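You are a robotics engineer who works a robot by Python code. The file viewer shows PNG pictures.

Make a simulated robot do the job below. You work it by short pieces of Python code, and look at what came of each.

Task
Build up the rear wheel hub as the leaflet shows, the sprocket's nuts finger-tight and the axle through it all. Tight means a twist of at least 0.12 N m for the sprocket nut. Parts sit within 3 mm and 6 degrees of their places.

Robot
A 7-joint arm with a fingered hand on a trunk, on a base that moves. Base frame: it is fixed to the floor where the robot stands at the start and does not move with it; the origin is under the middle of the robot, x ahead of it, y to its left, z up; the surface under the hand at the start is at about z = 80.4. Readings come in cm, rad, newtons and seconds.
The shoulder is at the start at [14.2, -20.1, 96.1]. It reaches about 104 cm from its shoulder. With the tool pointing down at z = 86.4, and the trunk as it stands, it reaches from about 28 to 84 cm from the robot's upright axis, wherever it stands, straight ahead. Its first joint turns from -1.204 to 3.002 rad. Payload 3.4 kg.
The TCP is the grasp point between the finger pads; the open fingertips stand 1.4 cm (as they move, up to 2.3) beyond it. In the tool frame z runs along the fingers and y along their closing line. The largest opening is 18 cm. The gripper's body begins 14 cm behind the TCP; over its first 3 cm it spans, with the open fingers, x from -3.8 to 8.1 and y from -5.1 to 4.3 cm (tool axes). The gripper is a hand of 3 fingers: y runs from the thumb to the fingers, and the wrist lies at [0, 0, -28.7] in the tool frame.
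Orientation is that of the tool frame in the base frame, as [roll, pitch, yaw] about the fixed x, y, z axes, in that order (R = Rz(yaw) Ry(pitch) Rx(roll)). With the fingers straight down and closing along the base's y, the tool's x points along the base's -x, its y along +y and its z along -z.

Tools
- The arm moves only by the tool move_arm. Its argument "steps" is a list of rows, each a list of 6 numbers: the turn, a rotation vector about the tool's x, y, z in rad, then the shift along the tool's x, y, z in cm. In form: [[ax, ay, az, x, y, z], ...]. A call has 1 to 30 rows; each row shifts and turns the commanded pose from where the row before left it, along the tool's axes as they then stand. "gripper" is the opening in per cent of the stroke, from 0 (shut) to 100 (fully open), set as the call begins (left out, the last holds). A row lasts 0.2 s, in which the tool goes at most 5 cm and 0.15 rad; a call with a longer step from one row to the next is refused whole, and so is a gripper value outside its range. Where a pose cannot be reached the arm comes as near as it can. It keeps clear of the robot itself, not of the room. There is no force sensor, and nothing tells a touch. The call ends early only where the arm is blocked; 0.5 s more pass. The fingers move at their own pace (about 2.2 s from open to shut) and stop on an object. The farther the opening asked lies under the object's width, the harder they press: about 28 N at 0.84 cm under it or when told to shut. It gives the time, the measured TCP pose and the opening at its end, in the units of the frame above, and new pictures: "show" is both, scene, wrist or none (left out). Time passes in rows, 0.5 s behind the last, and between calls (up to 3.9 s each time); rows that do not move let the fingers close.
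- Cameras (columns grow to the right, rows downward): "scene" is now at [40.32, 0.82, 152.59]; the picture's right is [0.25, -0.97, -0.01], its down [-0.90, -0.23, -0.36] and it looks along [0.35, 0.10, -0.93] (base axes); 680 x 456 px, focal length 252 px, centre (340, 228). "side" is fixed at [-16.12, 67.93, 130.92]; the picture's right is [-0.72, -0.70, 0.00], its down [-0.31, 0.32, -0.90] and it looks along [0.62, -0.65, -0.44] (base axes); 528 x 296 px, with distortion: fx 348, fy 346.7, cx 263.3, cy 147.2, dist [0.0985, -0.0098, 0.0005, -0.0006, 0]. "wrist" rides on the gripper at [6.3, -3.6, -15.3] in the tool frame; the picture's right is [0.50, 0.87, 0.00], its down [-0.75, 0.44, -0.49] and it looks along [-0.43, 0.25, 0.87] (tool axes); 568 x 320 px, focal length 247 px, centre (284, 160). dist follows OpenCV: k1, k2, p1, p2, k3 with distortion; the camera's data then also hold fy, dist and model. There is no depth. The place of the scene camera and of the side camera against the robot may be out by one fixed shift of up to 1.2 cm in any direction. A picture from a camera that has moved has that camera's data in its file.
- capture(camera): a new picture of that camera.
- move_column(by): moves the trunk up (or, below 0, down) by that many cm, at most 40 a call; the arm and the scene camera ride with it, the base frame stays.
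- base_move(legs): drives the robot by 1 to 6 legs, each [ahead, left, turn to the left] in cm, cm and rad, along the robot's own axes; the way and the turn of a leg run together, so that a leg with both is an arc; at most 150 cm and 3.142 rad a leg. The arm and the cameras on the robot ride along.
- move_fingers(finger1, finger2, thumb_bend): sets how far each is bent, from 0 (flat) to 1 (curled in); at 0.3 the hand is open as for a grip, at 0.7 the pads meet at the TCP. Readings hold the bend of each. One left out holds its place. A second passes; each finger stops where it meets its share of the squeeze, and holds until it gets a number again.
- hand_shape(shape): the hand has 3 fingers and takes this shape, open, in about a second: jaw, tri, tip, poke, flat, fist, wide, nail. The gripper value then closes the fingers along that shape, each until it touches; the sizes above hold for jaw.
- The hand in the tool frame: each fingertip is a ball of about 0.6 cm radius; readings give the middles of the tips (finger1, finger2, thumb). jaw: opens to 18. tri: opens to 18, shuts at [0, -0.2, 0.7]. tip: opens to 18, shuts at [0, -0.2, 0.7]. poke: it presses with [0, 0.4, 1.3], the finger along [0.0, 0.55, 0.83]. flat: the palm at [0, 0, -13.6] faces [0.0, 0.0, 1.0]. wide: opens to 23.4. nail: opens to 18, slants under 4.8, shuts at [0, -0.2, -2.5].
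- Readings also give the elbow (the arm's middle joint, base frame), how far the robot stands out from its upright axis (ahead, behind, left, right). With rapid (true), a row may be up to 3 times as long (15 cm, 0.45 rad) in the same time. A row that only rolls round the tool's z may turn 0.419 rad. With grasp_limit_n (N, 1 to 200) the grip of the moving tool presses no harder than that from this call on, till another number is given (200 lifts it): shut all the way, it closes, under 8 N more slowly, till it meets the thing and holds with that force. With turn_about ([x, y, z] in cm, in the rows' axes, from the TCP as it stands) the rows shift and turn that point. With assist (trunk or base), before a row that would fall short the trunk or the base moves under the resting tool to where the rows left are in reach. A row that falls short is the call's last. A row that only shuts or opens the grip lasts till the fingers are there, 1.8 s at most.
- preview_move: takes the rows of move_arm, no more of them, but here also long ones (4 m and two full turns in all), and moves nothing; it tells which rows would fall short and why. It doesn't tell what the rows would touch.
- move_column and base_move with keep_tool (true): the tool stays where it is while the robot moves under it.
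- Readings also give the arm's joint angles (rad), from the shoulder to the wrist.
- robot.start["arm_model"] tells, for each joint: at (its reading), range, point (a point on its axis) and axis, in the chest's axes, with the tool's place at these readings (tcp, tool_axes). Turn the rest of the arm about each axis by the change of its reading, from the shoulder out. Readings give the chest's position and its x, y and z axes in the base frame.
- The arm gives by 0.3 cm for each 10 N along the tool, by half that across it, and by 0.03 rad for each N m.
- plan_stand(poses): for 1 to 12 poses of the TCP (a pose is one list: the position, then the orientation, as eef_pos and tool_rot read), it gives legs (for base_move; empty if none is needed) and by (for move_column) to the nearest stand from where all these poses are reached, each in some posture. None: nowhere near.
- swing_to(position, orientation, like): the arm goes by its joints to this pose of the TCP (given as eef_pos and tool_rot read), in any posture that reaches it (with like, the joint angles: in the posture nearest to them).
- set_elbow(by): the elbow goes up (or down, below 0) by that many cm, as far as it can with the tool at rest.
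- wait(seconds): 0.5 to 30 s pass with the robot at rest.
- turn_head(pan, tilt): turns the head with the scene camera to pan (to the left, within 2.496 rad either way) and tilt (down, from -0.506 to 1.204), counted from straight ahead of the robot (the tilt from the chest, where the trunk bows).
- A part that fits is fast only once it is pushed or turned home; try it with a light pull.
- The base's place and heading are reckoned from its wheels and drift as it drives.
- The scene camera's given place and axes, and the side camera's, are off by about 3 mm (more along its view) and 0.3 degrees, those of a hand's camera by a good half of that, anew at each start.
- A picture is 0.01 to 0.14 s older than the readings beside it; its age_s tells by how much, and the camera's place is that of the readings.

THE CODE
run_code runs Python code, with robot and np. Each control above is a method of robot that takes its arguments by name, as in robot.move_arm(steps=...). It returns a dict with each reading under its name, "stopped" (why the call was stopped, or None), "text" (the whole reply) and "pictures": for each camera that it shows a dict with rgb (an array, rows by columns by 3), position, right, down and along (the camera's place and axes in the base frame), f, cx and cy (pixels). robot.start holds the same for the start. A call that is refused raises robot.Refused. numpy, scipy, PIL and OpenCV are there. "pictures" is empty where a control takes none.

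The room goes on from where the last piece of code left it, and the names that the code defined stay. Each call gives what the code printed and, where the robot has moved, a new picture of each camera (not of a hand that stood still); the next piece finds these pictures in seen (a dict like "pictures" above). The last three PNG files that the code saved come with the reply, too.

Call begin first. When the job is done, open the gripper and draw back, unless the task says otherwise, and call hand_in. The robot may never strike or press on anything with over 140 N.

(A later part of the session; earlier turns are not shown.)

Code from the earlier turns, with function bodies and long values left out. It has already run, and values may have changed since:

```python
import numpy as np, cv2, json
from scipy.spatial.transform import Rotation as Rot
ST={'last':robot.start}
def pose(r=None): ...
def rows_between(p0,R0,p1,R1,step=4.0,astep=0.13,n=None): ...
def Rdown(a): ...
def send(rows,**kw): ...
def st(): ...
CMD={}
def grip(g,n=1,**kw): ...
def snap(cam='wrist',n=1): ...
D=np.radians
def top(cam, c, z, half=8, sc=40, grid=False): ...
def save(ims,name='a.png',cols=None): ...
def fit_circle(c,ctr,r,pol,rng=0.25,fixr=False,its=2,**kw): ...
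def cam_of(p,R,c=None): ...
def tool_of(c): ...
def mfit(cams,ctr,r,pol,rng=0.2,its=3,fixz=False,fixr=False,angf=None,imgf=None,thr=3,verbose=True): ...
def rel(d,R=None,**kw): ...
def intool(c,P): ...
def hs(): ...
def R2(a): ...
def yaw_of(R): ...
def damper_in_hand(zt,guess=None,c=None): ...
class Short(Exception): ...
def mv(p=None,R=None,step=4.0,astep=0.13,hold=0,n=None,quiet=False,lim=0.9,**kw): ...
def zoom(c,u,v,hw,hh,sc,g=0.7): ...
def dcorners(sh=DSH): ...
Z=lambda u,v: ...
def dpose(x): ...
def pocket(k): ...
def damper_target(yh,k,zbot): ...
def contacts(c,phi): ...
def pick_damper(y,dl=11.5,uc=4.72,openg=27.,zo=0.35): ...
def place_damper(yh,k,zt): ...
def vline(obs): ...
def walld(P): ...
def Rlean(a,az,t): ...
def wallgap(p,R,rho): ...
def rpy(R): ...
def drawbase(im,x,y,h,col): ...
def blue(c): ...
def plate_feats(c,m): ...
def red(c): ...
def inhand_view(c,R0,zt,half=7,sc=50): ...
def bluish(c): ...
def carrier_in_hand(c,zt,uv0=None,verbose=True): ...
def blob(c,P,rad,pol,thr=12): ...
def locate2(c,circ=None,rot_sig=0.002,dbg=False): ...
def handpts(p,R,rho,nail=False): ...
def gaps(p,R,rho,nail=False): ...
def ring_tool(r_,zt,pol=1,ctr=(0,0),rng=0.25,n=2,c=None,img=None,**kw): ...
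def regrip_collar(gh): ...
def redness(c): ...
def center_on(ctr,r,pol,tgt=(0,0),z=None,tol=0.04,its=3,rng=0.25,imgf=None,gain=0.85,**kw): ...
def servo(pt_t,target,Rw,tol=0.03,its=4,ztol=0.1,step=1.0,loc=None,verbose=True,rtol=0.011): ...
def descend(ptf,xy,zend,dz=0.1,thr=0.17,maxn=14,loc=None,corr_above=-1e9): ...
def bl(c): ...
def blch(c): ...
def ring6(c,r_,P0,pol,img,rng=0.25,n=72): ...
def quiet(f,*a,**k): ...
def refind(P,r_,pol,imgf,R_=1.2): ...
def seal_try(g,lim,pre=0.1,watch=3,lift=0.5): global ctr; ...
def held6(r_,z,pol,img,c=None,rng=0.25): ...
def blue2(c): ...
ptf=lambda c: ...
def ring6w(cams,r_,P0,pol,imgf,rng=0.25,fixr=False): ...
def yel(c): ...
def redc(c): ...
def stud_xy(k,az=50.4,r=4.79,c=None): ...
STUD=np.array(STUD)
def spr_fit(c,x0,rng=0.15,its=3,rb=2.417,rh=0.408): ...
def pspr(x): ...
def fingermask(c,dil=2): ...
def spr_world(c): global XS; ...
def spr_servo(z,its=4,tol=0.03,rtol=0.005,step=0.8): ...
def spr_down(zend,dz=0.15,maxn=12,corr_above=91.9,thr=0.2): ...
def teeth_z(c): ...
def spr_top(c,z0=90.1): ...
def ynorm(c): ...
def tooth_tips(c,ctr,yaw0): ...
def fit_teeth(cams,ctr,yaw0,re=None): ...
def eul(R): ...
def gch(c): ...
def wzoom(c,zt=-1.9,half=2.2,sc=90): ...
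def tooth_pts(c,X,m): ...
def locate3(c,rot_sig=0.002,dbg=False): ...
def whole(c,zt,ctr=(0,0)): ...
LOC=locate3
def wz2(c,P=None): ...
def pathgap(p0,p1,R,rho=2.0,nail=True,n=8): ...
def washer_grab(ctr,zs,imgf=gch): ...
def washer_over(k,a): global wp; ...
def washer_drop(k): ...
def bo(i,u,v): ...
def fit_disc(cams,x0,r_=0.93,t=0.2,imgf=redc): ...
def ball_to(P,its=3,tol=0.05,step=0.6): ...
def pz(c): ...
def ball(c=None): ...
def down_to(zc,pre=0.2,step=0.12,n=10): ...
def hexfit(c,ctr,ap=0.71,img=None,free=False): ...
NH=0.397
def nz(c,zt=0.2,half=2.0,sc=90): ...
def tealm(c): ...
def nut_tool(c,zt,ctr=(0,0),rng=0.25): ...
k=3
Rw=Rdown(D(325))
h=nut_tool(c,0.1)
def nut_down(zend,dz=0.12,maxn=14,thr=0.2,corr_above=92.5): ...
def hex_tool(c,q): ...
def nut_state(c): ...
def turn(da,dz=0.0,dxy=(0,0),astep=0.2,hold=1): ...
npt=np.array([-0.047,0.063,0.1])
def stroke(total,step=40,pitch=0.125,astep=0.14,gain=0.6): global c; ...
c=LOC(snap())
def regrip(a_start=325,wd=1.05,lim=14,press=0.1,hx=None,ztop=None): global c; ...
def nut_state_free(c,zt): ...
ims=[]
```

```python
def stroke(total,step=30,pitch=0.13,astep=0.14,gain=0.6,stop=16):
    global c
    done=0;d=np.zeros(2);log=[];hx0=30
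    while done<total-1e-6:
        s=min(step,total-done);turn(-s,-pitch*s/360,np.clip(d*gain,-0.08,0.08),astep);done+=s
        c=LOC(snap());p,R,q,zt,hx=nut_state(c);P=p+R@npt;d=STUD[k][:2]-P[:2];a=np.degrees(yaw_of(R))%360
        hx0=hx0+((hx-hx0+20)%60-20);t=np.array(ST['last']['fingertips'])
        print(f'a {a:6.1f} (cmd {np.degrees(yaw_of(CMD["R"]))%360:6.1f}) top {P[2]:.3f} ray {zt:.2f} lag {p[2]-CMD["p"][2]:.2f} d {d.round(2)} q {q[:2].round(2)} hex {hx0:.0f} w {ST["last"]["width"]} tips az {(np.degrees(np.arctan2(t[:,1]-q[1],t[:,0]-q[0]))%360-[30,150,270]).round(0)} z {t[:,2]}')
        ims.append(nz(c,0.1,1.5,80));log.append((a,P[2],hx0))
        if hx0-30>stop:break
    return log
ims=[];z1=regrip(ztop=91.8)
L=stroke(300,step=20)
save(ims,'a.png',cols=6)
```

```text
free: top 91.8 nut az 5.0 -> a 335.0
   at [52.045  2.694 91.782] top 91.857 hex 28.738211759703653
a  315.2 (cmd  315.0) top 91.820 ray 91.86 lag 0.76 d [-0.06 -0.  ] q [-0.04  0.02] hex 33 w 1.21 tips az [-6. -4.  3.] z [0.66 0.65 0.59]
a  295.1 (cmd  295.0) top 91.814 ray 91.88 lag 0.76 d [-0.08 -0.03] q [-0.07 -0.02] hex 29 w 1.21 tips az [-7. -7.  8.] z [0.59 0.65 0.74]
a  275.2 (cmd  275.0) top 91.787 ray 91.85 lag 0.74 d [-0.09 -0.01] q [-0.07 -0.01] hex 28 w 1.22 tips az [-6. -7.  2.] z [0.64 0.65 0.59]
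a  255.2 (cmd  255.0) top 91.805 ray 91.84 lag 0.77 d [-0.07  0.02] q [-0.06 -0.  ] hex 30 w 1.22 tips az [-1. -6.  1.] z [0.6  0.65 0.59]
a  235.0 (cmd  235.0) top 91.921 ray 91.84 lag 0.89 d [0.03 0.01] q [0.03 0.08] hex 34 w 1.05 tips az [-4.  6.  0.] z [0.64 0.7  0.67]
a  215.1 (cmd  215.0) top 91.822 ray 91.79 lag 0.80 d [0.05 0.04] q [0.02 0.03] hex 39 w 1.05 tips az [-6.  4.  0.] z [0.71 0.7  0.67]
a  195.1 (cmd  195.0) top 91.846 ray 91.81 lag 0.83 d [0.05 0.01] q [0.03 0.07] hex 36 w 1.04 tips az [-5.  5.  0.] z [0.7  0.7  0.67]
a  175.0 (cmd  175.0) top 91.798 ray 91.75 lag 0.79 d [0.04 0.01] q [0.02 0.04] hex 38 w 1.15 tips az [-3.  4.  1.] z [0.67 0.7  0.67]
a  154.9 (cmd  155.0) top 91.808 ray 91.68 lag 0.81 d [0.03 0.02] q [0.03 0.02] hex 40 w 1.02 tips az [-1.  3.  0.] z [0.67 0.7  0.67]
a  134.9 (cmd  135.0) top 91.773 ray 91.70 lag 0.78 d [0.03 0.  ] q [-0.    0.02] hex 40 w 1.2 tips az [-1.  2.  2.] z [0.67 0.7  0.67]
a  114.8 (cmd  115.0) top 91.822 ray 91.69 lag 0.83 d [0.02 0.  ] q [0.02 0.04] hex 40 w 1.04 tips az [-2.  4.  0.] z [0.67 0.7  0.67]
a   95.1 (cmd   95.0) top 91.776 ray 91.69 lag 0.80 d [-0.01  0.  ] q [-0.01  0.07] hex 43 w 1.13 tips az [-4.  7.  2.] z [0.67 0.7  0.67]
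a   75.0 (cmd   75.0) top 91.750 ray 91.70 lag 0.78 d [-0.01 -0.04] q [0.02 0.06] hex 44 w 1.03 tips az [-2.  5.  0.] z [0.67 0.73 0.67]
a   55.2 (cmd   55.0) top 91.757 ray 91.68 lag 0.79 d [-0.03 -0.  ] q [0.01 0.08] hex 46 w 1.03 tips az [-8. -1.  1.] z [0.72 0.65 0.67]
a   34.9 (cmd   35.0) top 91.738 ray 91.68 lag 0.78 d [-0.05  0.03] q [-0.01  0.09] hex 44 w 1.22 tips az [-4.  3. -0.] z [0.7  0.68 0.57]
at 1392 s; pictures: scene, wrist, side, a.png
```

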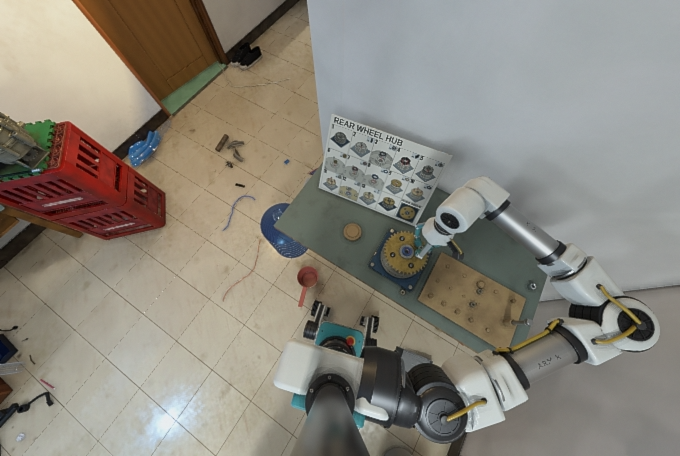

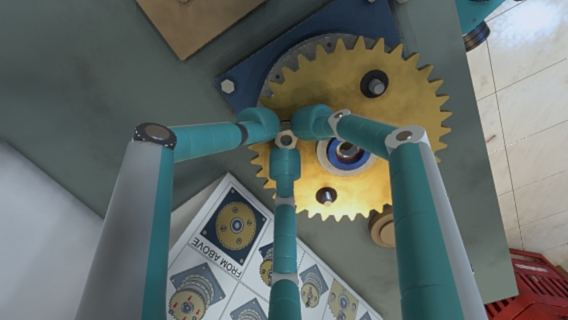

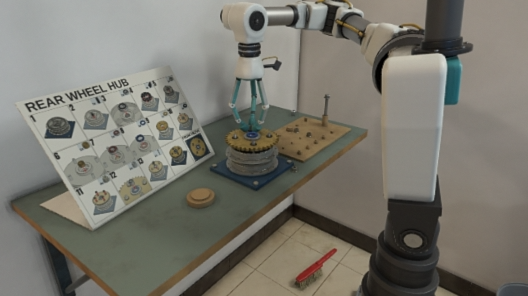

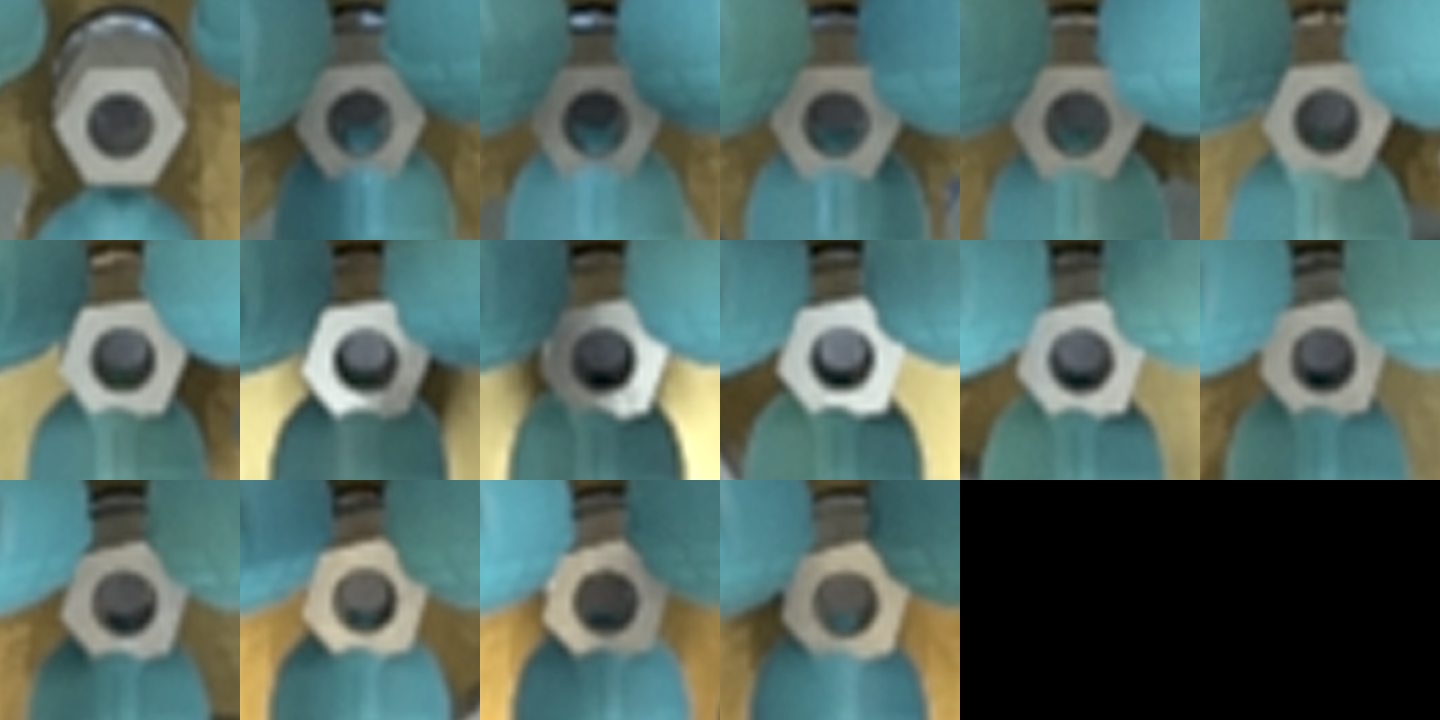

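```python
def stroke(total,step=30,pitch=0.13,astep=0.14,gain=0.6,stop=16,hx0=30):
    global c
    done=0;d=np.zeros(2);log=[]
    while done<total-1e-6:
        s=min(step,total-done);turn(-s,-pitch*s/360,np.clip(d*gain,-0.08,0.08),astep);done+=s
        c=LOC(snap());p,R,q,zt,hx=nut_state(c);P=p+R@npt;d=STUD[k][:2]-P[:2];a=np.degrees(yaw_of(R))%360
        hx0=hx0+((hx-hx0+20)%60-20);t=np.array(ST['last']['fingertips']);ac=np.degrees(yaw_of(CMD["R"]))%360
        print(f'a {a:6.1f} give {a-ac:5.2f} rd {(np.degrees(yaw_of(pose()[1]))-ac+180)%360-180:5.2f} nut {a+hx0-30:6.1f} hex {hx0:.0f} top {P[2]:.2f} ray {zt:.2f} lag {p[2]-CMD["p"][2]:.2f} d {d.round(2)} w {ST["last"]["width"]} rho {np.hypot(t[:,0]-q[0],t[:,1]-q[1]).round(2)}')
        ims.append(nz(c,0.1,1.5,80));log.append((a,P[2],hx0))
        if hx0-30>stop:break
    return log
ims=[];npt=np.array([-0.02,0.05,0.02]);z1=regrip(ztop=91.7,wd=0.5,lim=22,press=0.0)
L=stroke(300,step=15,stop=22)
save(ims,'a.png',cols=6)
```

```text
free: top 91.687 nut az 19.0 -> a 289.0
   at [51.95   2.685 91.686] top 91.73 hex 29.096273342886164
a  274.2 give  0.23 rd -0.03 nut  273.2 hex 29 top 91.74 ray 91.77 lag 0.86 d [ 0.04 -0.03] w 1.02 rho [0.84 0.81 1.02]
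a  259.1 give  0.05 rd -0.22 nut  258.1 hex 29 top 91.76 ray 91.77 lag 0.89 d [-0.01 -0.  ] w 0.97 rho [0.82 0.75 1.07]
a  243.9 give -0.11 rd -0.46 nut  244.9 hex 31 top 91.77 ray 91.79 lag 0.90 d [-0.04  0.02] w 0.95 rho [0.83 0.68 1.01]
a  229.1 give  0.09 rd -0.24 nut  230.1 hex 31 top 91.76 ray 91.78 lag 0.90 d [-0.03  0.03] w 1.03 rho [0.83 0.68 1.03]
a  214.3 give  0.35 rd  0.03 nut  214.3 hex 30 top 91.63 ray 91.73 lag 0.78 d [0.02 0.05] w 1.04 rho [0.83 0.68 1.02]
a  199.2 give  0.21 rd -0.09 nut  198.2 hex 29 top 91.65 ray 91.76 lag 0.81 d [0.02 0.05] w 1.05 rho [0.85 0.75 1.01]
a  184.3 give  0.26 rd -0.16 nut  185.3 hex 31 top 91.65 ray 91.70 lag 0.81 d [-0.03  0.05] w 1.04 rho [0.84 0.73 1.04]
a  169.2 give  0.24 rd -0.12 nut  171.2 hex 32 top 91.64 ray 91.64 lag 0.80 d [0.01 0.06] w 1.04 rho [0.83 0.76 1.  ]
a  154.2 give  0.17 rd -0.07 nut  157.2 hex 33 top 91.61 ray 91.60 lag 0.77 d [0.   0.05] w 1.05 rho [0.85 0.85 1.  ]
a  139.1 give  0.07 rd -0.25 nut  141.1 hex 32 top 91.57 ray 91.60 lag 0.74 d [0.04 0.04] w 1.05 rho [0.85 0.69 0.99]
a  124.2 give  0.19 rd -0.09 nut  125.2 hex 31 top 91.58 ray 91.62 lag 0.75 d [0.08 0.03] w 1.05 rho [0.77 0.71 0.98]
a  108.8 give -0.25 rd -0.33 nut  108.8 hex 30 top 91.60 ray 91.65 lag 0.78 d [0.07 0.02] w 1.05 rho [0.77 0.77 0.99]
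a   93.9 give -0.13 rd -0.34 nut   91.9 hex 28 top 91.58 ray 91.59 lag 0.77 d [0.06 0.  ] w 1.05 rho [0.82 0.73 0.99]
a   79.1 give  0.07 rd -0.07 nut   81.1 hex 32 top 91.52 ray 91.64 lag 0.72 d [ 0.11 -0.04] w 1.12 rho [0.83 0.78 0.96]
a   63.9 give -0.13 rd -0.08 nut   65.9 hex 32 top 91.57 ray 91.62 lag 0.77 d [ 0.08 -0.04] w 1.11 rho [0.83 0.78 0.98]
a   48.4 give -0.60 rd -0.26 nut   50.4 hex 32 top 91.55 ray 91.66 lag 0.76 d [ 0.06 -0.09] w 1.11 rho [0.82 0.79 0.98]
a   33.5 give -0.54 rd -0.28 nut   32.5 hex 29 top 91.57 ray 91.69 lag 0.78 d [ 0.03 -0.1 ] w 1.11 rho [0.82 0.78 0.98]
a   18.6 give -0.38 rd -0.12 nut   17.6 hex 29 top 91.56 ray 91.72 lag 0.77 d [ 0.01 -0.12] w 1.11 rho [0.82 0.76 1.  ]
a    3.9 give -0.09 rd  0.04 nut    2.9 hex 29 top 91.57 ray 91.75 lag 0.80 d [-0.02 -0.11] w 1.06 rho [0.83 0.79 1.01]
a  348.7 give -0.31 rd -0.26 nut  343.7 hex 25 top 91.66 ray 91.66 lag 0.88 d [ 0.08 -0.06] w 1.01 rho [0.78 0.81 1.03]
at 1423 s; pictures: scene, wrist, side, a.png
```

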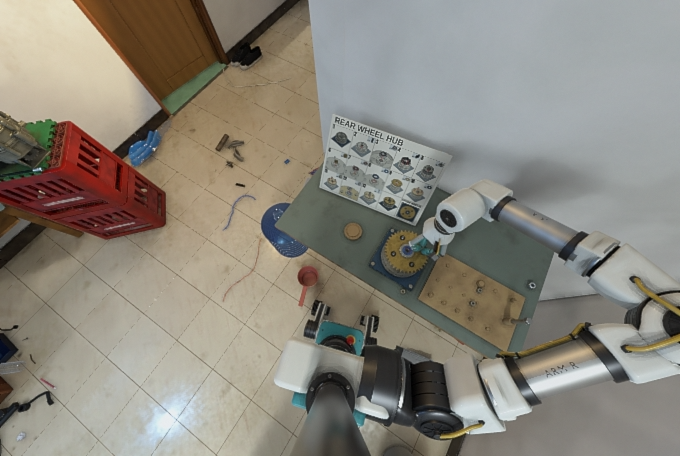

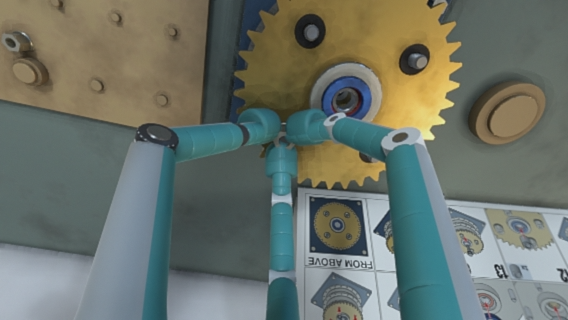

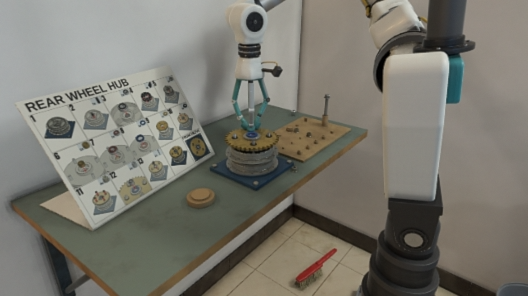

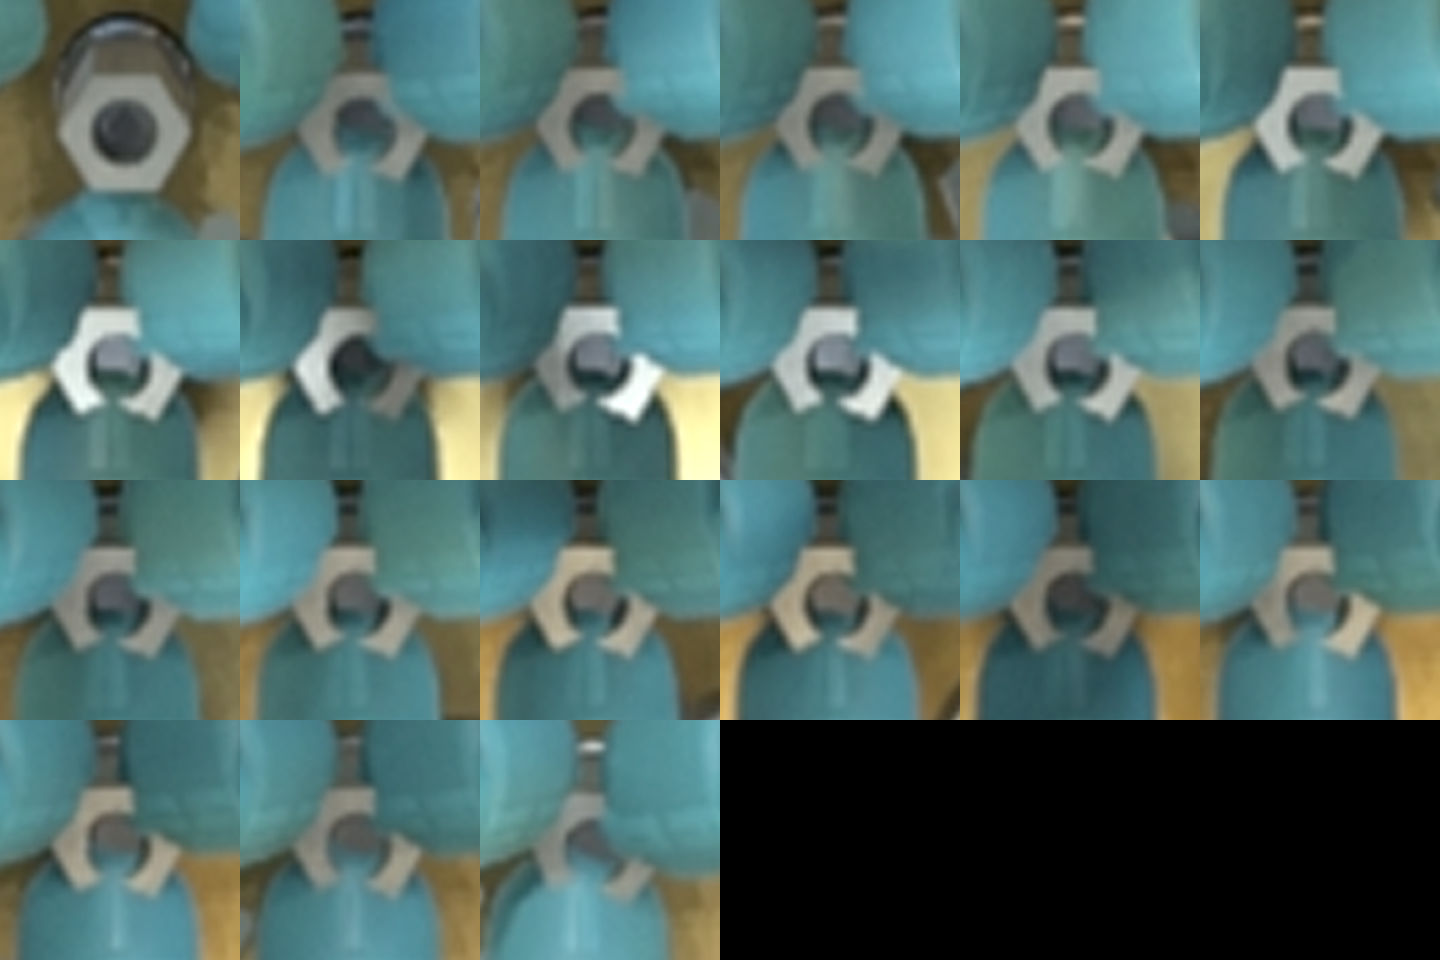

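```python
st();print(ST['last']['elbow'])
grip(2.3/18*100,3);rel([0,0,0.3],hold=1)
turn(40,0,astep=0.15,hold=2);st();print(ST['last']['elbow'])
Z=[]
for i in range(3):
    c=LOC(snap(n=2),dbg=True);r_=nut_state_free(c,91.6);print(round(np.degrees(yaw_of(r_[1]))%360),r_[3],(np.degrees(yaw_of(r_[1]))+r_[4])%60,(r_[0]-CMD['p']).round(2));Z.append(c)
    if i<2:turn(120,0,astep=0.3,hold=2)
st();print(ST['last']['elbow'])
print(mfit(Z,np.r_[STUD[k][:2],91.6],NH,1,0.15,imgf=redc))
save([nz(c,0.6,1.8,130) for c in Z],'a.png')
```

```text
t 1423.1 pos [52.09, 2.6, 91.61] rot [3.139, -0.003, 2.945] w 1.01 tri q [2.595, 0.775, -2.531, 2.028, -1.1, 1.127, 3.009] trunk [-24.5, 29.7]
[44.41, -29.58, 134.08]
t 1427.3 pos [52.29, 2.46, 91.78] rot [-3.134, -0.004, -2.643] w 2.16 tri q [2.332, 0.908, -2.169, 2.007, -1.267, 1.361, 2.421] trunk [-24.5, 29.7]
[47.33, -31.72, 127.62]
n 17 0 [23, 20] med 0.41 [-0.08   0.158  0.146] [-1.   1.7 -2.7]
28 91.60038846285903 12.0 [0.05 0.26 0.82]
n 16 2 [34, 48] med 0.86 [-0.029  0.079  0.133] [ 1.6  0.8 -3.6]
149 91.47180737889602 11.0 [0.06 0.23 0.83]
n 9 0 [45, 48] med 0.44 [-0.067  0.125  0.218] [ 0.9 -0.7 -2.1]
268 91.64648062564297 12.0 [0.01 0.2  0.9 ]
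t 1431.3 pos [52.31, 2.49, 91.76] rot [3.136, 0.001, 1.544] w 2.16 tri q [2.136, 0.97, -1.888, 2.012, -1.346, 1.511, -1.724] trunk [-24.5, 29.7]
[48.55, -32.8, 122.07]
[52.04   2.673 91.571  0.418] n [72, 72, 72] med 0.014
[52.04   2.673 91.571  0.418]
at 1431 s; pictures: scene, wrist, side, a.png
```

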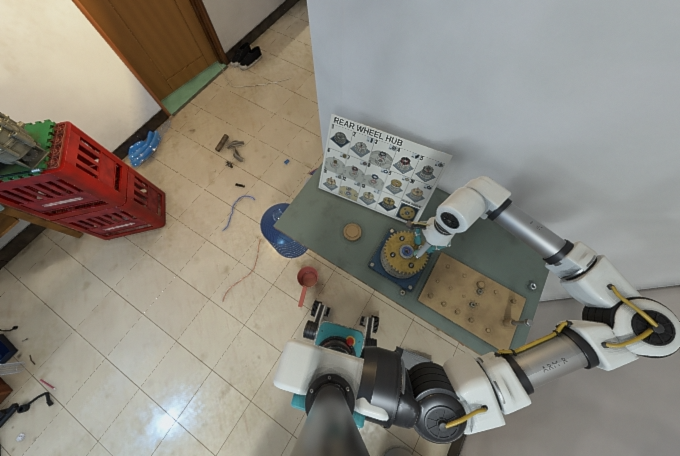

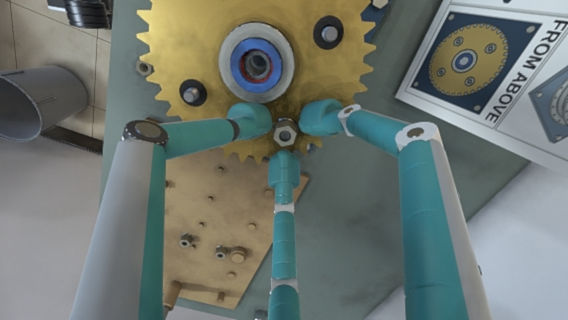

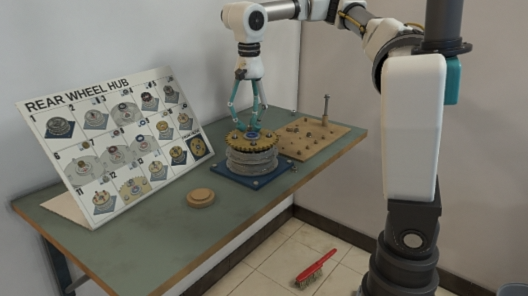

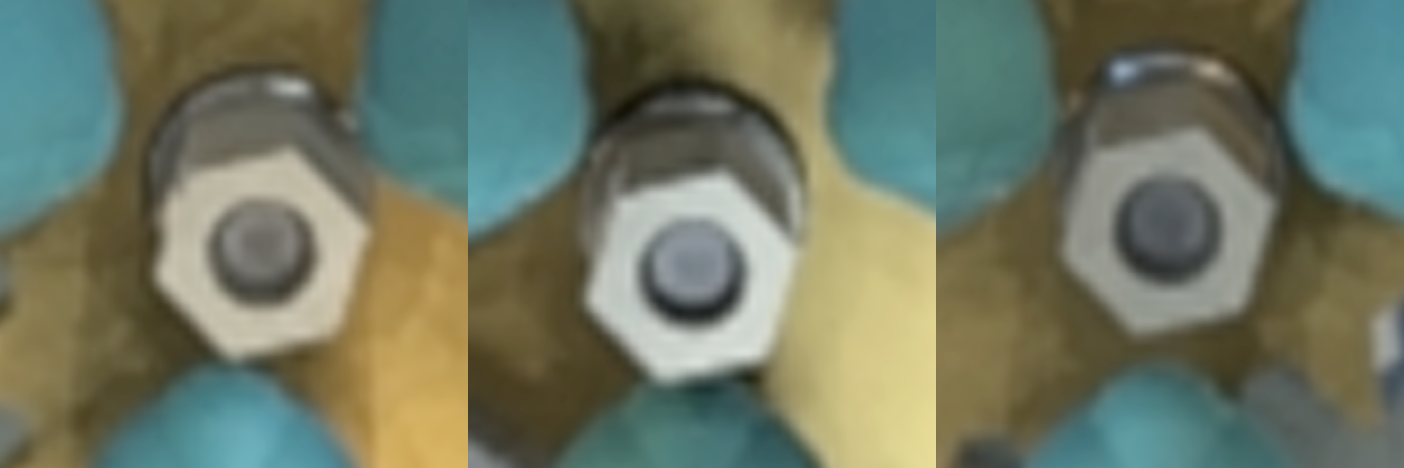

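```python
def resync(): CMD['p']=pose()[0].copy()
resync()
def regrip(a_start=325,wd=1.05,lim=14,press=0.1,hx=None,ztop=None,opened=False):
    global c
    if not opened: grip(2.3/18*100,2);rel([0,0,0.2],hold=1);resync()
    c=LOC(snap(n=2));p,R,q,zt,h=nut_state_free(c,ztop);a=np.degrees(yaw_of(R))%360
    an=a+(h-30);a1=an+60*np.floor((a_start+14-an)/60);print('free: top',round(zt,3),'nut az',round((a+h)%60,1),'-> a',round(a1,1))
    da=a1-np.degrees(yaw_of(CMD['R']))%360
    if abs(da)>0.5:turn(da,0,astep=0.3)
    Rw=Rdown(D(a1));c=servo(npt,np.r_[STUD[k][:2],(zt+ztop)/2],Rw,tol=0.04,its=3,ztol=0.08,rtol=0.012,verbose=False)
    p,R,q,zt2,h=nut_state_free(c,zt);print('   at',p+R@npt,'top',round(zt2,3),'hex',round(h,1),'q7',ST['last']['joint angles'][6]);ims.append(nz(c,0.1,1.5,80))
    resync();grip(wd/18*100,3,grasp_limit_n=lim)
    if press:rel([0,0,-press],hold=0)
    return (zt+zt2)/2
def room(): return np.degrees(2.6-ST['last']['joint angles'][6])
ims=[];z1=regrip(ztop=91.58,wd=0.5,lim=22,press=0.0,opened=True)
L=stroke(min(300,15*int(room()/15)),step=15,stop=22,pitch=0.06)
save(ims,'a.png',cols=6)
```

```text
free: top 91.635 nut az 12.0 -> a 282.0
   at [51.961  2.673 91.639] top 91.629 hex 30.2 q7 -1.95
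a  267.1 give -0.51 rd -0.36 nut  268.1 hex 31 top 91.72 ray 91.63 lag 0.26 d [ 0. -0.] w 1.01 rho [0.94 0.94 0.94]
a  252.3 give -0.29 rd -0.26 nut  251.3 hex 29 top 91.73 ray 91.64 lag 0.28 d [-0.   -0.02] w 1.03 rho [0.95 0.93 0.94]
a  237.2 give -0.37 rd -0.27 nut  236.2 hex 29 top 91.75 ray 91.63 lag 0.30 d [-0.02 -0.04] w 1.03 rho [0.96 1.   0.94]
a  222.3 give -0.27 rd -0.11 nut  227.3 hex 35 top 91.73 ray 91.59 lag 0.28 d [-0.02  0.  ] w 1.06 rho [0.97 1.   0.94]
a  207.3 give -0.27 rd -0.35 nut  211.3 hex 34 top 91.66 ray 91.47 lag 0.22 d [-0.02  0.  ] w 1.06 rho [0.97 1.   1.04]
a  192.4 give -0.16 rd -0.31 nut  200.4 hex 38 top 91.68 ray 91.53 lag 0.23 d [-0.02  0.05] w 1.07 rho [0.97 1.02 1.03]
a  177.5 give -0.12 rd -0.15 nut  181.5 hex 34 top 91.65 ray 91.52 lag 0.21 d [-0.01  0.04] w 1.01 rho [0.99 1.   1.03]
a  162.2 give -0.35 rd -0.39 nut  164.2 hex 32 top 91.65 ray 91.44 lag 0.21 d [-0.01  0.03] w 1.01 rho [0.96 1.02 1.03]
a  147.2 give -0.37 rd -0.23 nut  152.2 hex 35 top 91.62 ray 91.42 lag 0.18 d [0.01 0.03] w 1.13 rho [0.97 0.95 0.95]
a  132.3 give -0.24 rd -0.30 nut  139.3 hex 37 top 91.58 ray 91.47 lag 0.14 d [ 0.04 -0.01] w 1.12 rho [0.98 0.95 0.95]
a  117.4 give -0.15 rd -0.25 nut  120.4 hex 33 top 91.65 ray 91.47 lag 0.22 d [0.01 0.  ] w 1.12 rho [0.96 0.95 0.97]
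a  102.5 give -0.12 rd -0.26 nut  109.5 hex 37 top 91.63 ray 91.46 lag 0.20 d [0.03 0.01] w 1.12 rho [0.97 0.95 0.95]
a   87.5 give -0.03 rd -0.16 nut   99.5 hex 42 top 91.60 ray 91.49 lag 0.17 d [ 0.01 -0.05] w 1.09 rho [0.93 0.79 0.99]
a   72.5 give -0.02 rd -0.11 nut   79.5 hex 37 top 91.53 ray 91.54 lag 0.10 d [ 0.02 -0.09] w 1.15 rho [0.94 0.78 0.99]
a   57.4 give -0.15 rd -0.35 nut   71.4 hex 44 top 91.55 ray 91.51 lag 0.13 d [ 0.01 -0.06] w 1.13 rho [0.95 0.83 1.  ]
a   42.8 give  0.23 rd -0.08 nut   61.8 hex 49 top 91.58 ray 91.49 lag 0.16 d [-0.02 -0.03] w 1.13 rho [0.91 0.84 1.  ]
a   27.9 give  0.37 rd -0.26 nut   46.9 hex 49 top 91.62 ray 91.45 lag 0.20 d [-0.05  0.01] w 1.13 rho [0.89 0.85 0.9 ]
at 1455 s; pictures: scene, wrist, side, a.png
```

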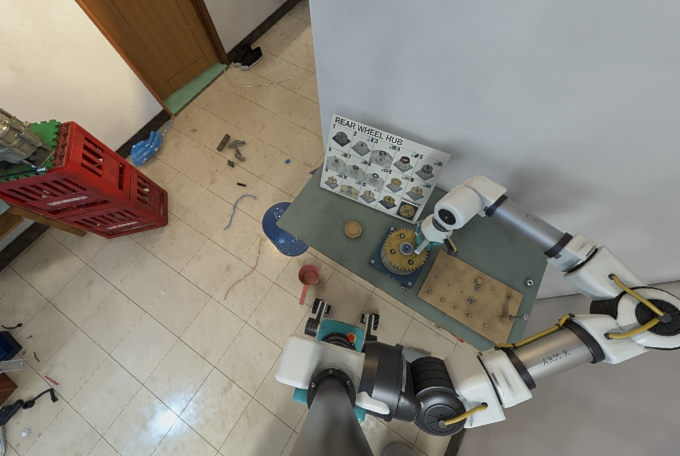

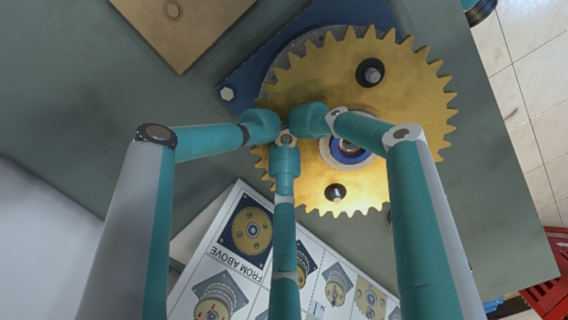

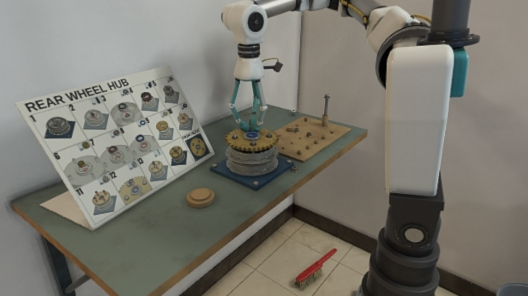

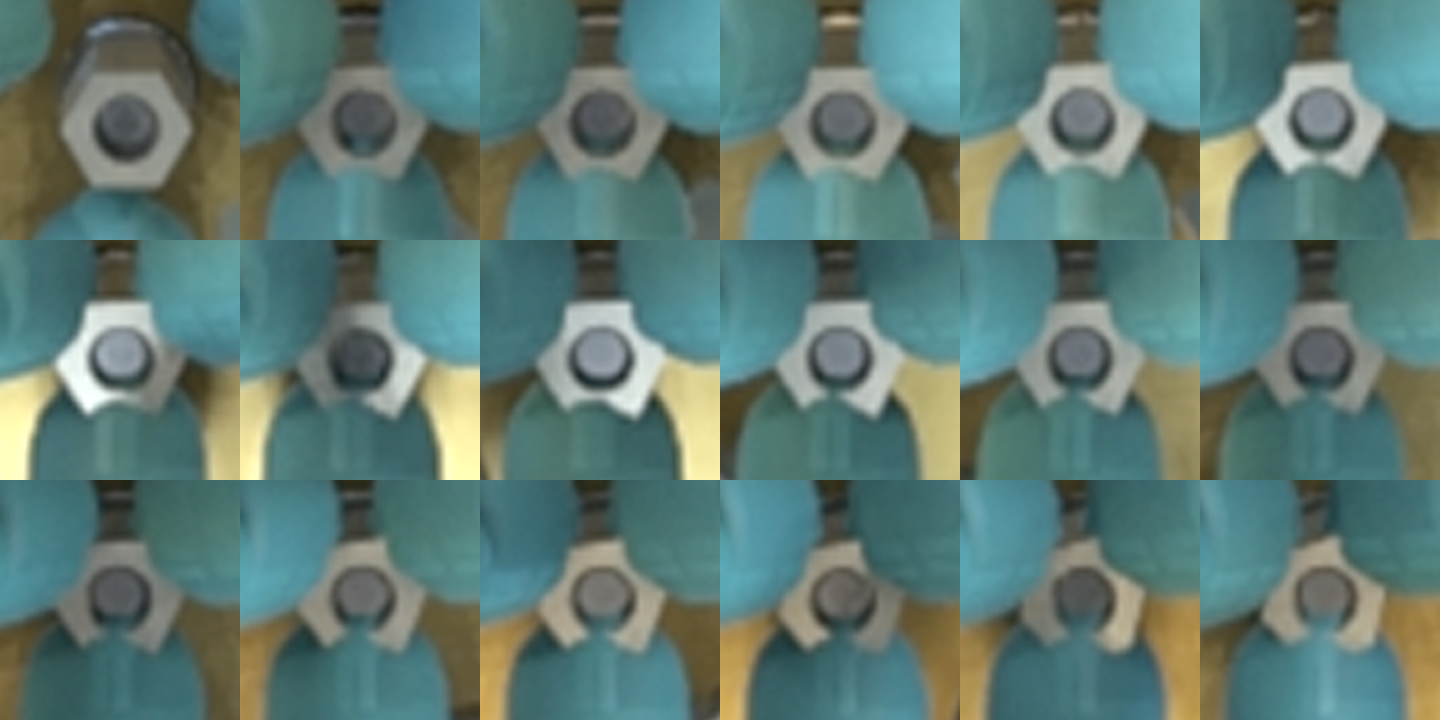

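```python
ims=[];z1=regrip(a_start=300,ztop=91.48,wd=0.5,lim=22,press=0.0)
L=stroke(120,step=8,stop=34,pitch=0.0)
save(ims,'a.png',cols=6)
```

```text
free: top 91.472 nut az 15.0 -> a 285.0
   at [51.999  2.675 91.575] top 91.557 hex 29.8 q7 -1.997
a  277.3 give  0.35 rd -0.17 nut  288.3 hex 41 top 91.61 ray 91.59 lag 0.26 d [0.03 0.05] w 1.03 rho [1.01 0.82 0.88]
a  269.5 give  0.48 rd -0.02 nut  286.5 hex 47 top 91.60 ray 91.59 lag 0.25 d [0.04 0.09] w 1.0 rho [1.04 0.83 0.89]
a  260.3 give -0.67 rd -0.61 nut  311.3 hex 81 top 91.46 ray 92.55 lag 0.11 d [0.13 0.59] w 0.47 rho [1.35 1.12 0.13]
at 1468 s; pictures: scene, wrist, side, a.png
```

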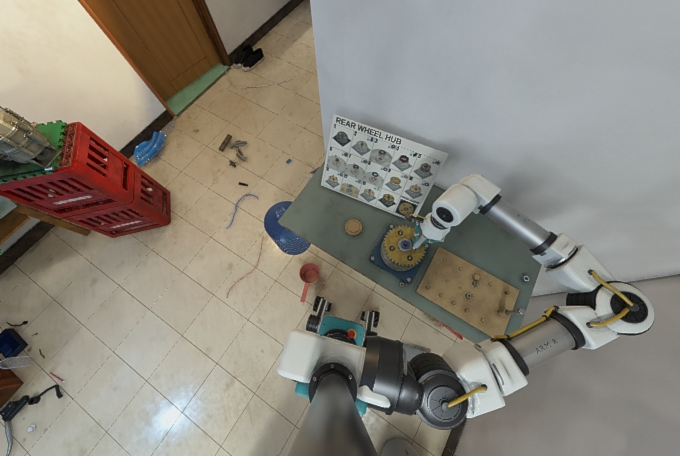

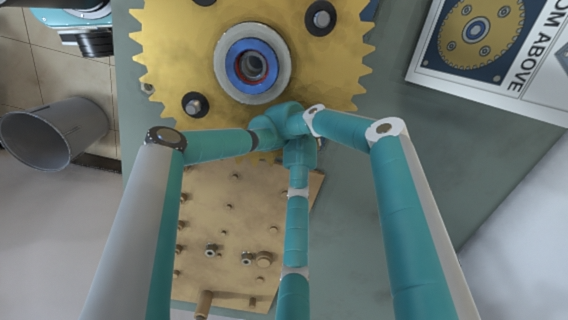

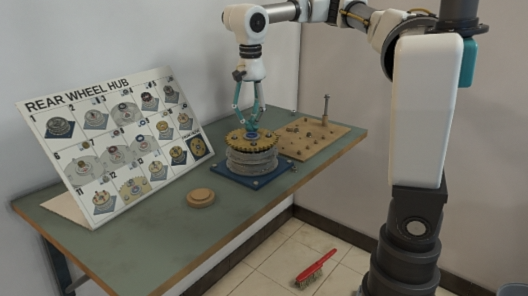

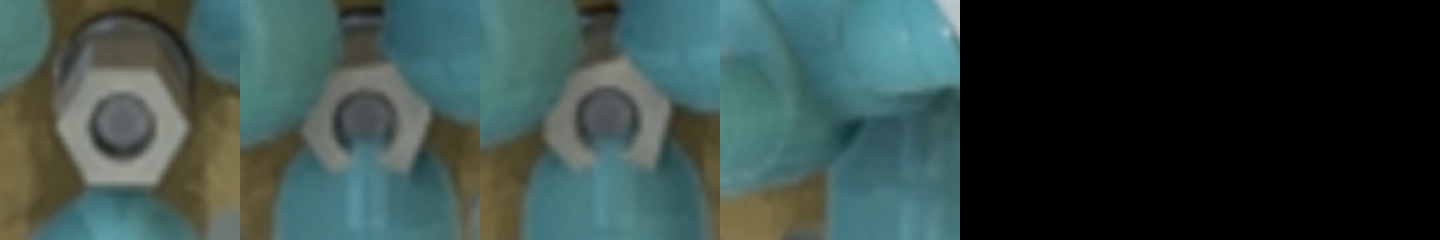

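```python
st();hs();print(ST['last']['elbow'],ST['last']['robot x, y, heading'],ST['last']['chest position'])
grip(2.6/18*100,3);rel([0,0,1.5],step=0.8);st();resync()
c=locate3(snap(n=3),dbg=True);c2=locate2(snap(n=3),dbg=True);print(tool_of(c)[0],tool_of(c2)[0])
r_=nut_state_free(c,91.5);print(r_[3],(np.degrees(yaw_of(r_[1]))+r_[4])%60)
save([top(c,STUD[k],91.5,2.5,100)],'a.png')
```

```text
t 1467.8 pos [51.94, 2.12, 91.25] rot [-3.138, 0.004, 1.403] w 0.47 tri q [1.932, 0.972, -1.787, 1.993, -1.44, 1.522, -1.576] trunk [-27.1, 27.1]
w 0.47 bend [0.74, 0.72, 0.74] tips [[0.2, -1.28, -0.03], [0.58, 0.99, 0.28], [-0.04, -0.08, 0.34]]
[48.93, -32.78, 122.04] [3.34, 2.66, 0.395] [6.29, 3.04, 116.43]
t 1470.8 pos [52.06, 2.57, 92.88] rot [-3.141, 0.0, 1.402] w 2.62 tri q [1.925, 0.97, -1.735, 1.986, -1.428, 1.559, -1.576] trunk [-26.3, 27.9]
n 9 0 [41, 48] med 0.56 [-0.018  0.038  0.156] [-0.8  1.4 -1.3]
n 18 0 [42] med 0.54 [-0.079  0.041  0.106] [-1.3 -1.6  1.5]
[51.993  2.615 92.973] [51.995  2.616 92.934]
91.37922991436531 33.999999999999986
at 1471 s; pictures: scene, wrist, side, a.png
```

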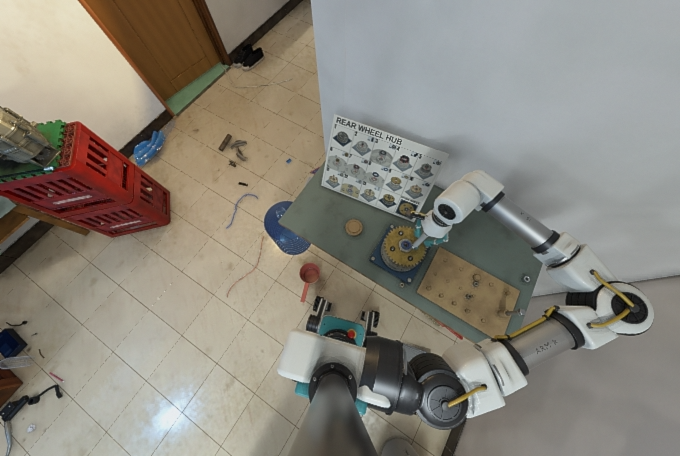

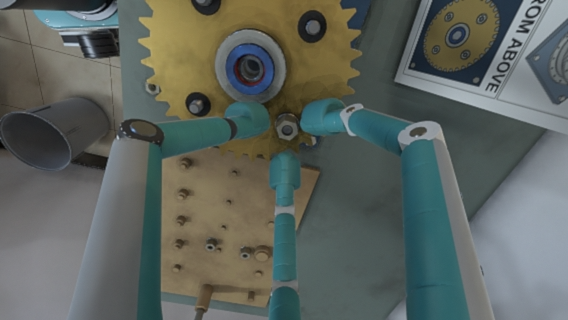

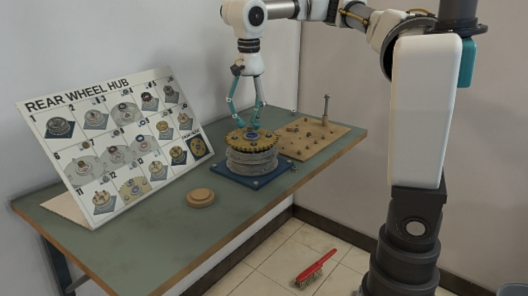

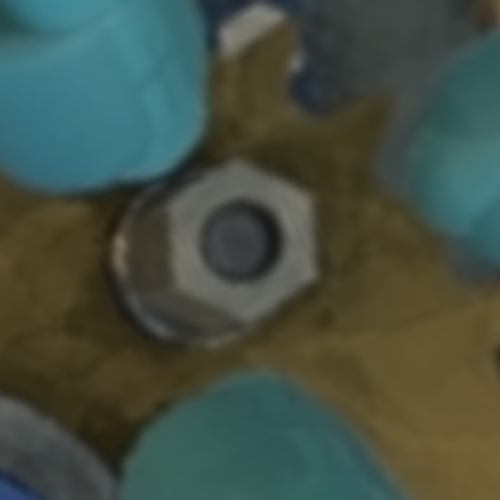

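```python
def uv_(az): return np.array([np.cos(D(az)),np.sin(D(az)),0])
def side_test(fi,a,n=7,st_=0.15):
    # fi: 0 finger1, 1 finger2, 2 thumb
    Rw=Rdown(D(a));t0=np.array(ST['last']['fingertips'][fi]);t0=np.r_[2.6*uv_([30,150,270][fi])[:2],0.67]
    B=np.r_[STUD[3][:2],91.0]+1.65*uv_(34);u=-uv_(34)
    mv(B-Rw@t0+[0,0,2.0],Rw,astep=0.15,quiet=True,hold=1)
    c=servo(t0,B+[0,0,1.2],Rw,tol=0.06,its=2,verbose=False);c=servo(t0,B,Rw,tol=0.06,its=3,verbose=False)
    rel(u*0.1,hold=2);c=LOC(snap(n=2));p0,R=tool_of(c);q0=CMD['p'].copy();ims=[];out=[]
    for i in list(range(1,n+1)):
        rel(u*st_,hold=2);c=LOC(snap(n=2));p,R=tool_of(c);t=np.array(ST['last']['fingertips'][fi])
        print(f'cmd {(CMD["p"]-q0)@u:.2f} hand {(p-p0)@u:.2f} tip in hand {(R@(t-t0))@u:.2f} ball dist {np.linalg.norm((p+R@t)[:2]-STUD[3][:2]):.2f} z {(p+R@t)[2]:.2f}')
        ims.append(nz(c,0.3,4,35))
        if (CMD["p"]-q0)@u-(p-p0)@u>0.3:break
    rel(-u*((CMD["p"]-q0)@u+0.1),hold=1);rel([0,0,2.0],step=1)
    return ims
grip(4/18*100,3);hs()
i1=side_test(2,214,8);i2=side_test(0,214+120-0 if False else 214,0) if False else None
save(i1,'a.png',cols=4)
```

```text
w 4.0 bend [0.61, 0.61, 0.61] tips [[2.28, 1.34, 0.71], [-2.3, 1.32, 0.7], [0.1, -2.56, 0.62]]
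cmd 0.15 hand -0.13 tip in hand -0.10 ball dist 1.68 z 91.02
cmd 0.30 hand 0.07 tip in hand -0.10 ball dist 1.49 z 90.89
cmd 0.45 hand 0.10 tip in hand -0.10 ball dist 1.48 z 91.01
at 1481 s; pictures: scene, wrist, side, a.png
```

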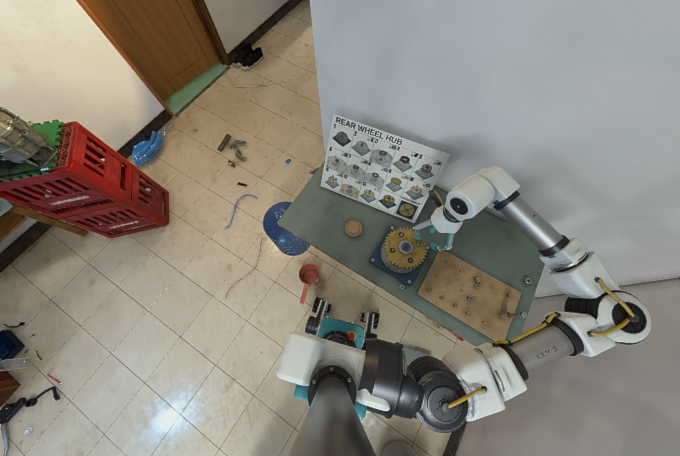

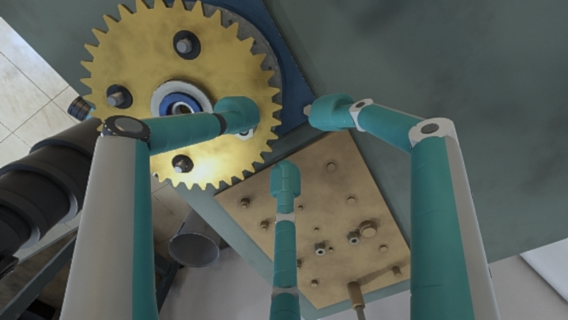

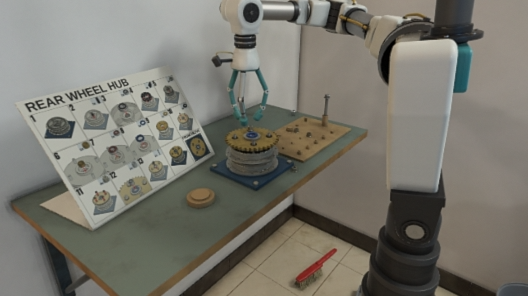

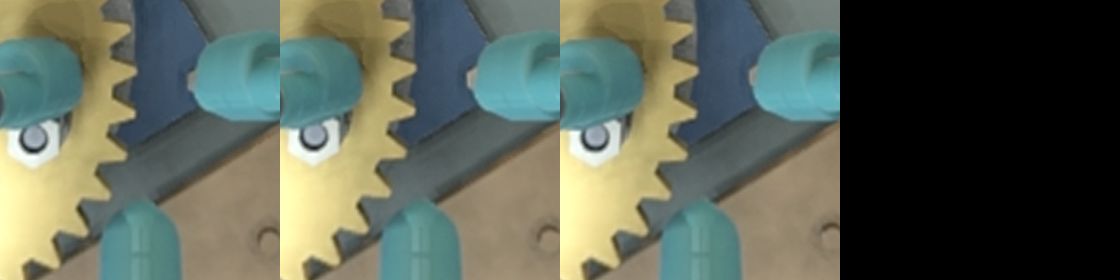

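```python
def side_test(fi,a,n=7,st_=0.15):
    Rw=Rdown(D(a));t0=np.r_[2.6*uv_([30,150,270][fi])[:2],0.67]
    B=np.r_[STUD[3][:2],91.0]+1.75*uv_(34);u=-uv_(34);resync()
    mv(B-Rw@t0+[0,0,2.0],Rw,astep=0.15,quiet=True,hold=1)
    c=servo(t0,B+[0,0,1.2],Rw,tol=0.06,its=2,verbose=False);c=servo(t0,B,Rw,tol=0.06,its=3,verbose=False)
    c=LOC(snap(n=2));p0,R=tool_of(c);q0=CMD['p'].copy();ims=[];out=[]
    for i in list(range(1,n+1)):
        rel(u*st_,hold=2);c=LOC(snap(n=2));p,R=tool_of(c);t=np.array(ST['last']['fingertips'][fi])
        print(f'cmd {(CMD["p"]-q0)@u:.2f} hand {(p-p0)@u:.2f} tip in hand {(R@(t-t0))@u:.2f} ball dist {np.linalg.norm((p+R@t)[:2]-STUD[3][:2]):.2f} z {(p+R@t)[2]:.2f}',ST['last']['trunk travel left (down, up)'],ST['last']['elbow'])
        ims.append(nz(c,0.3,4,35))
        if (CMD["p"]-q0)@u-(p-p0)@u>0.45:break
    rel(-u*((CMD["p"]-q0)@u),hold=1);rel([0,0,2.0],step=1)
    return ims
i1=side_test(2,214,8);i2=side_test(1,94,8)
save(i1,'a.png',cols=4);save(i2,'b.png',cols=4)
```

```text
cmd 0.15 hand 0.13 tip in hand -0.11 ball dist 1.77 z 90.84 [-26.1, 28.2] [48.7, -33.75, 118.28]
cmd 0.30 hand 0.29 tip in hand -0.11 ball dist 1.61 z 90.89 [-26.1, 28.2] [48.83, -33.71, 118.46]
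cmd 0.45 hand 0.42 tip in hand -0.11 ball dist 1.49 z 90.89 [-26.1, 28.2] [48.75, -33.78, 118.33]
cmd 0.60 hand 0.47 tip in hand -0.11 ball dist 1.45 z 90.93 [-26.1, 28.2] [48.73, -33.73, 118.37]
cmd 0.75 hand 0.48 tip in hand 0.02 ball dist 1.31 z 90.92 [-26.1, 28.2] [48.73, -33.73, 118.37]
cmd 0.90 hand 0.49 tip in hand 0.02 ball dist 1.30 z 90.89 [-26.1, 28.2] [48.84, -34.06, 118.41]
cmd 1.05 hand 0.50 tip in hand -0.08 ball dist 1.39 z 90.93 [-26.1, 28.2] [48.19, -33.95, 118.23]
cmd 0.15 hand 0.11 tip in hand -0.01 ball dist 1.67 z 91.01 [-26.1, 28.2] [48.47, -33.51, 119.91]
cmd 0.30 hand 0.32 tip in hand -0.01 ball dist 1.46 z 90.99 [-26.1, 28.2] [48.6, -33.39, 119.6]
cmd 0.45 hand 0.37 tip in hand -0.01 ball dist 1.41 z 91.08 [-26.1, 28.2] [48.6, -33.39, 119.6]
cmd 0.60 hand 0.48 tip in hand -0.01 ball dist 1.30 z 91.05 [-26.1, 28.2] [48.79, -33.56, 119.46]
cmd 0.75 hand 0.65 tip in hand -0.25 ball dist 1.37 z 91.12 [-26.1, 28.2] [48.78, -33.83, 119.39]
cmd 0.90 hand 0.75 tip in hand -0.20 ball dist 1.23 z 90.91 [-26.1, 28.2] [48.61, -33.66, 119.72]
cmd 1.05 hand 0.75 tip in hand -0.13 ball dist 1.16 z 90.97 [-26.1, 28.2] [48.48, -33.85, 119.61]
cmd 1.20 hand 0.76 tip in hand -0.23 ball dist 1.24 z 90.96 [-26.1, 28.2] [48.39, -34.0, 119.43]
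at 1506 s; pictures: scene, wrist, side, a.png, b.png
```

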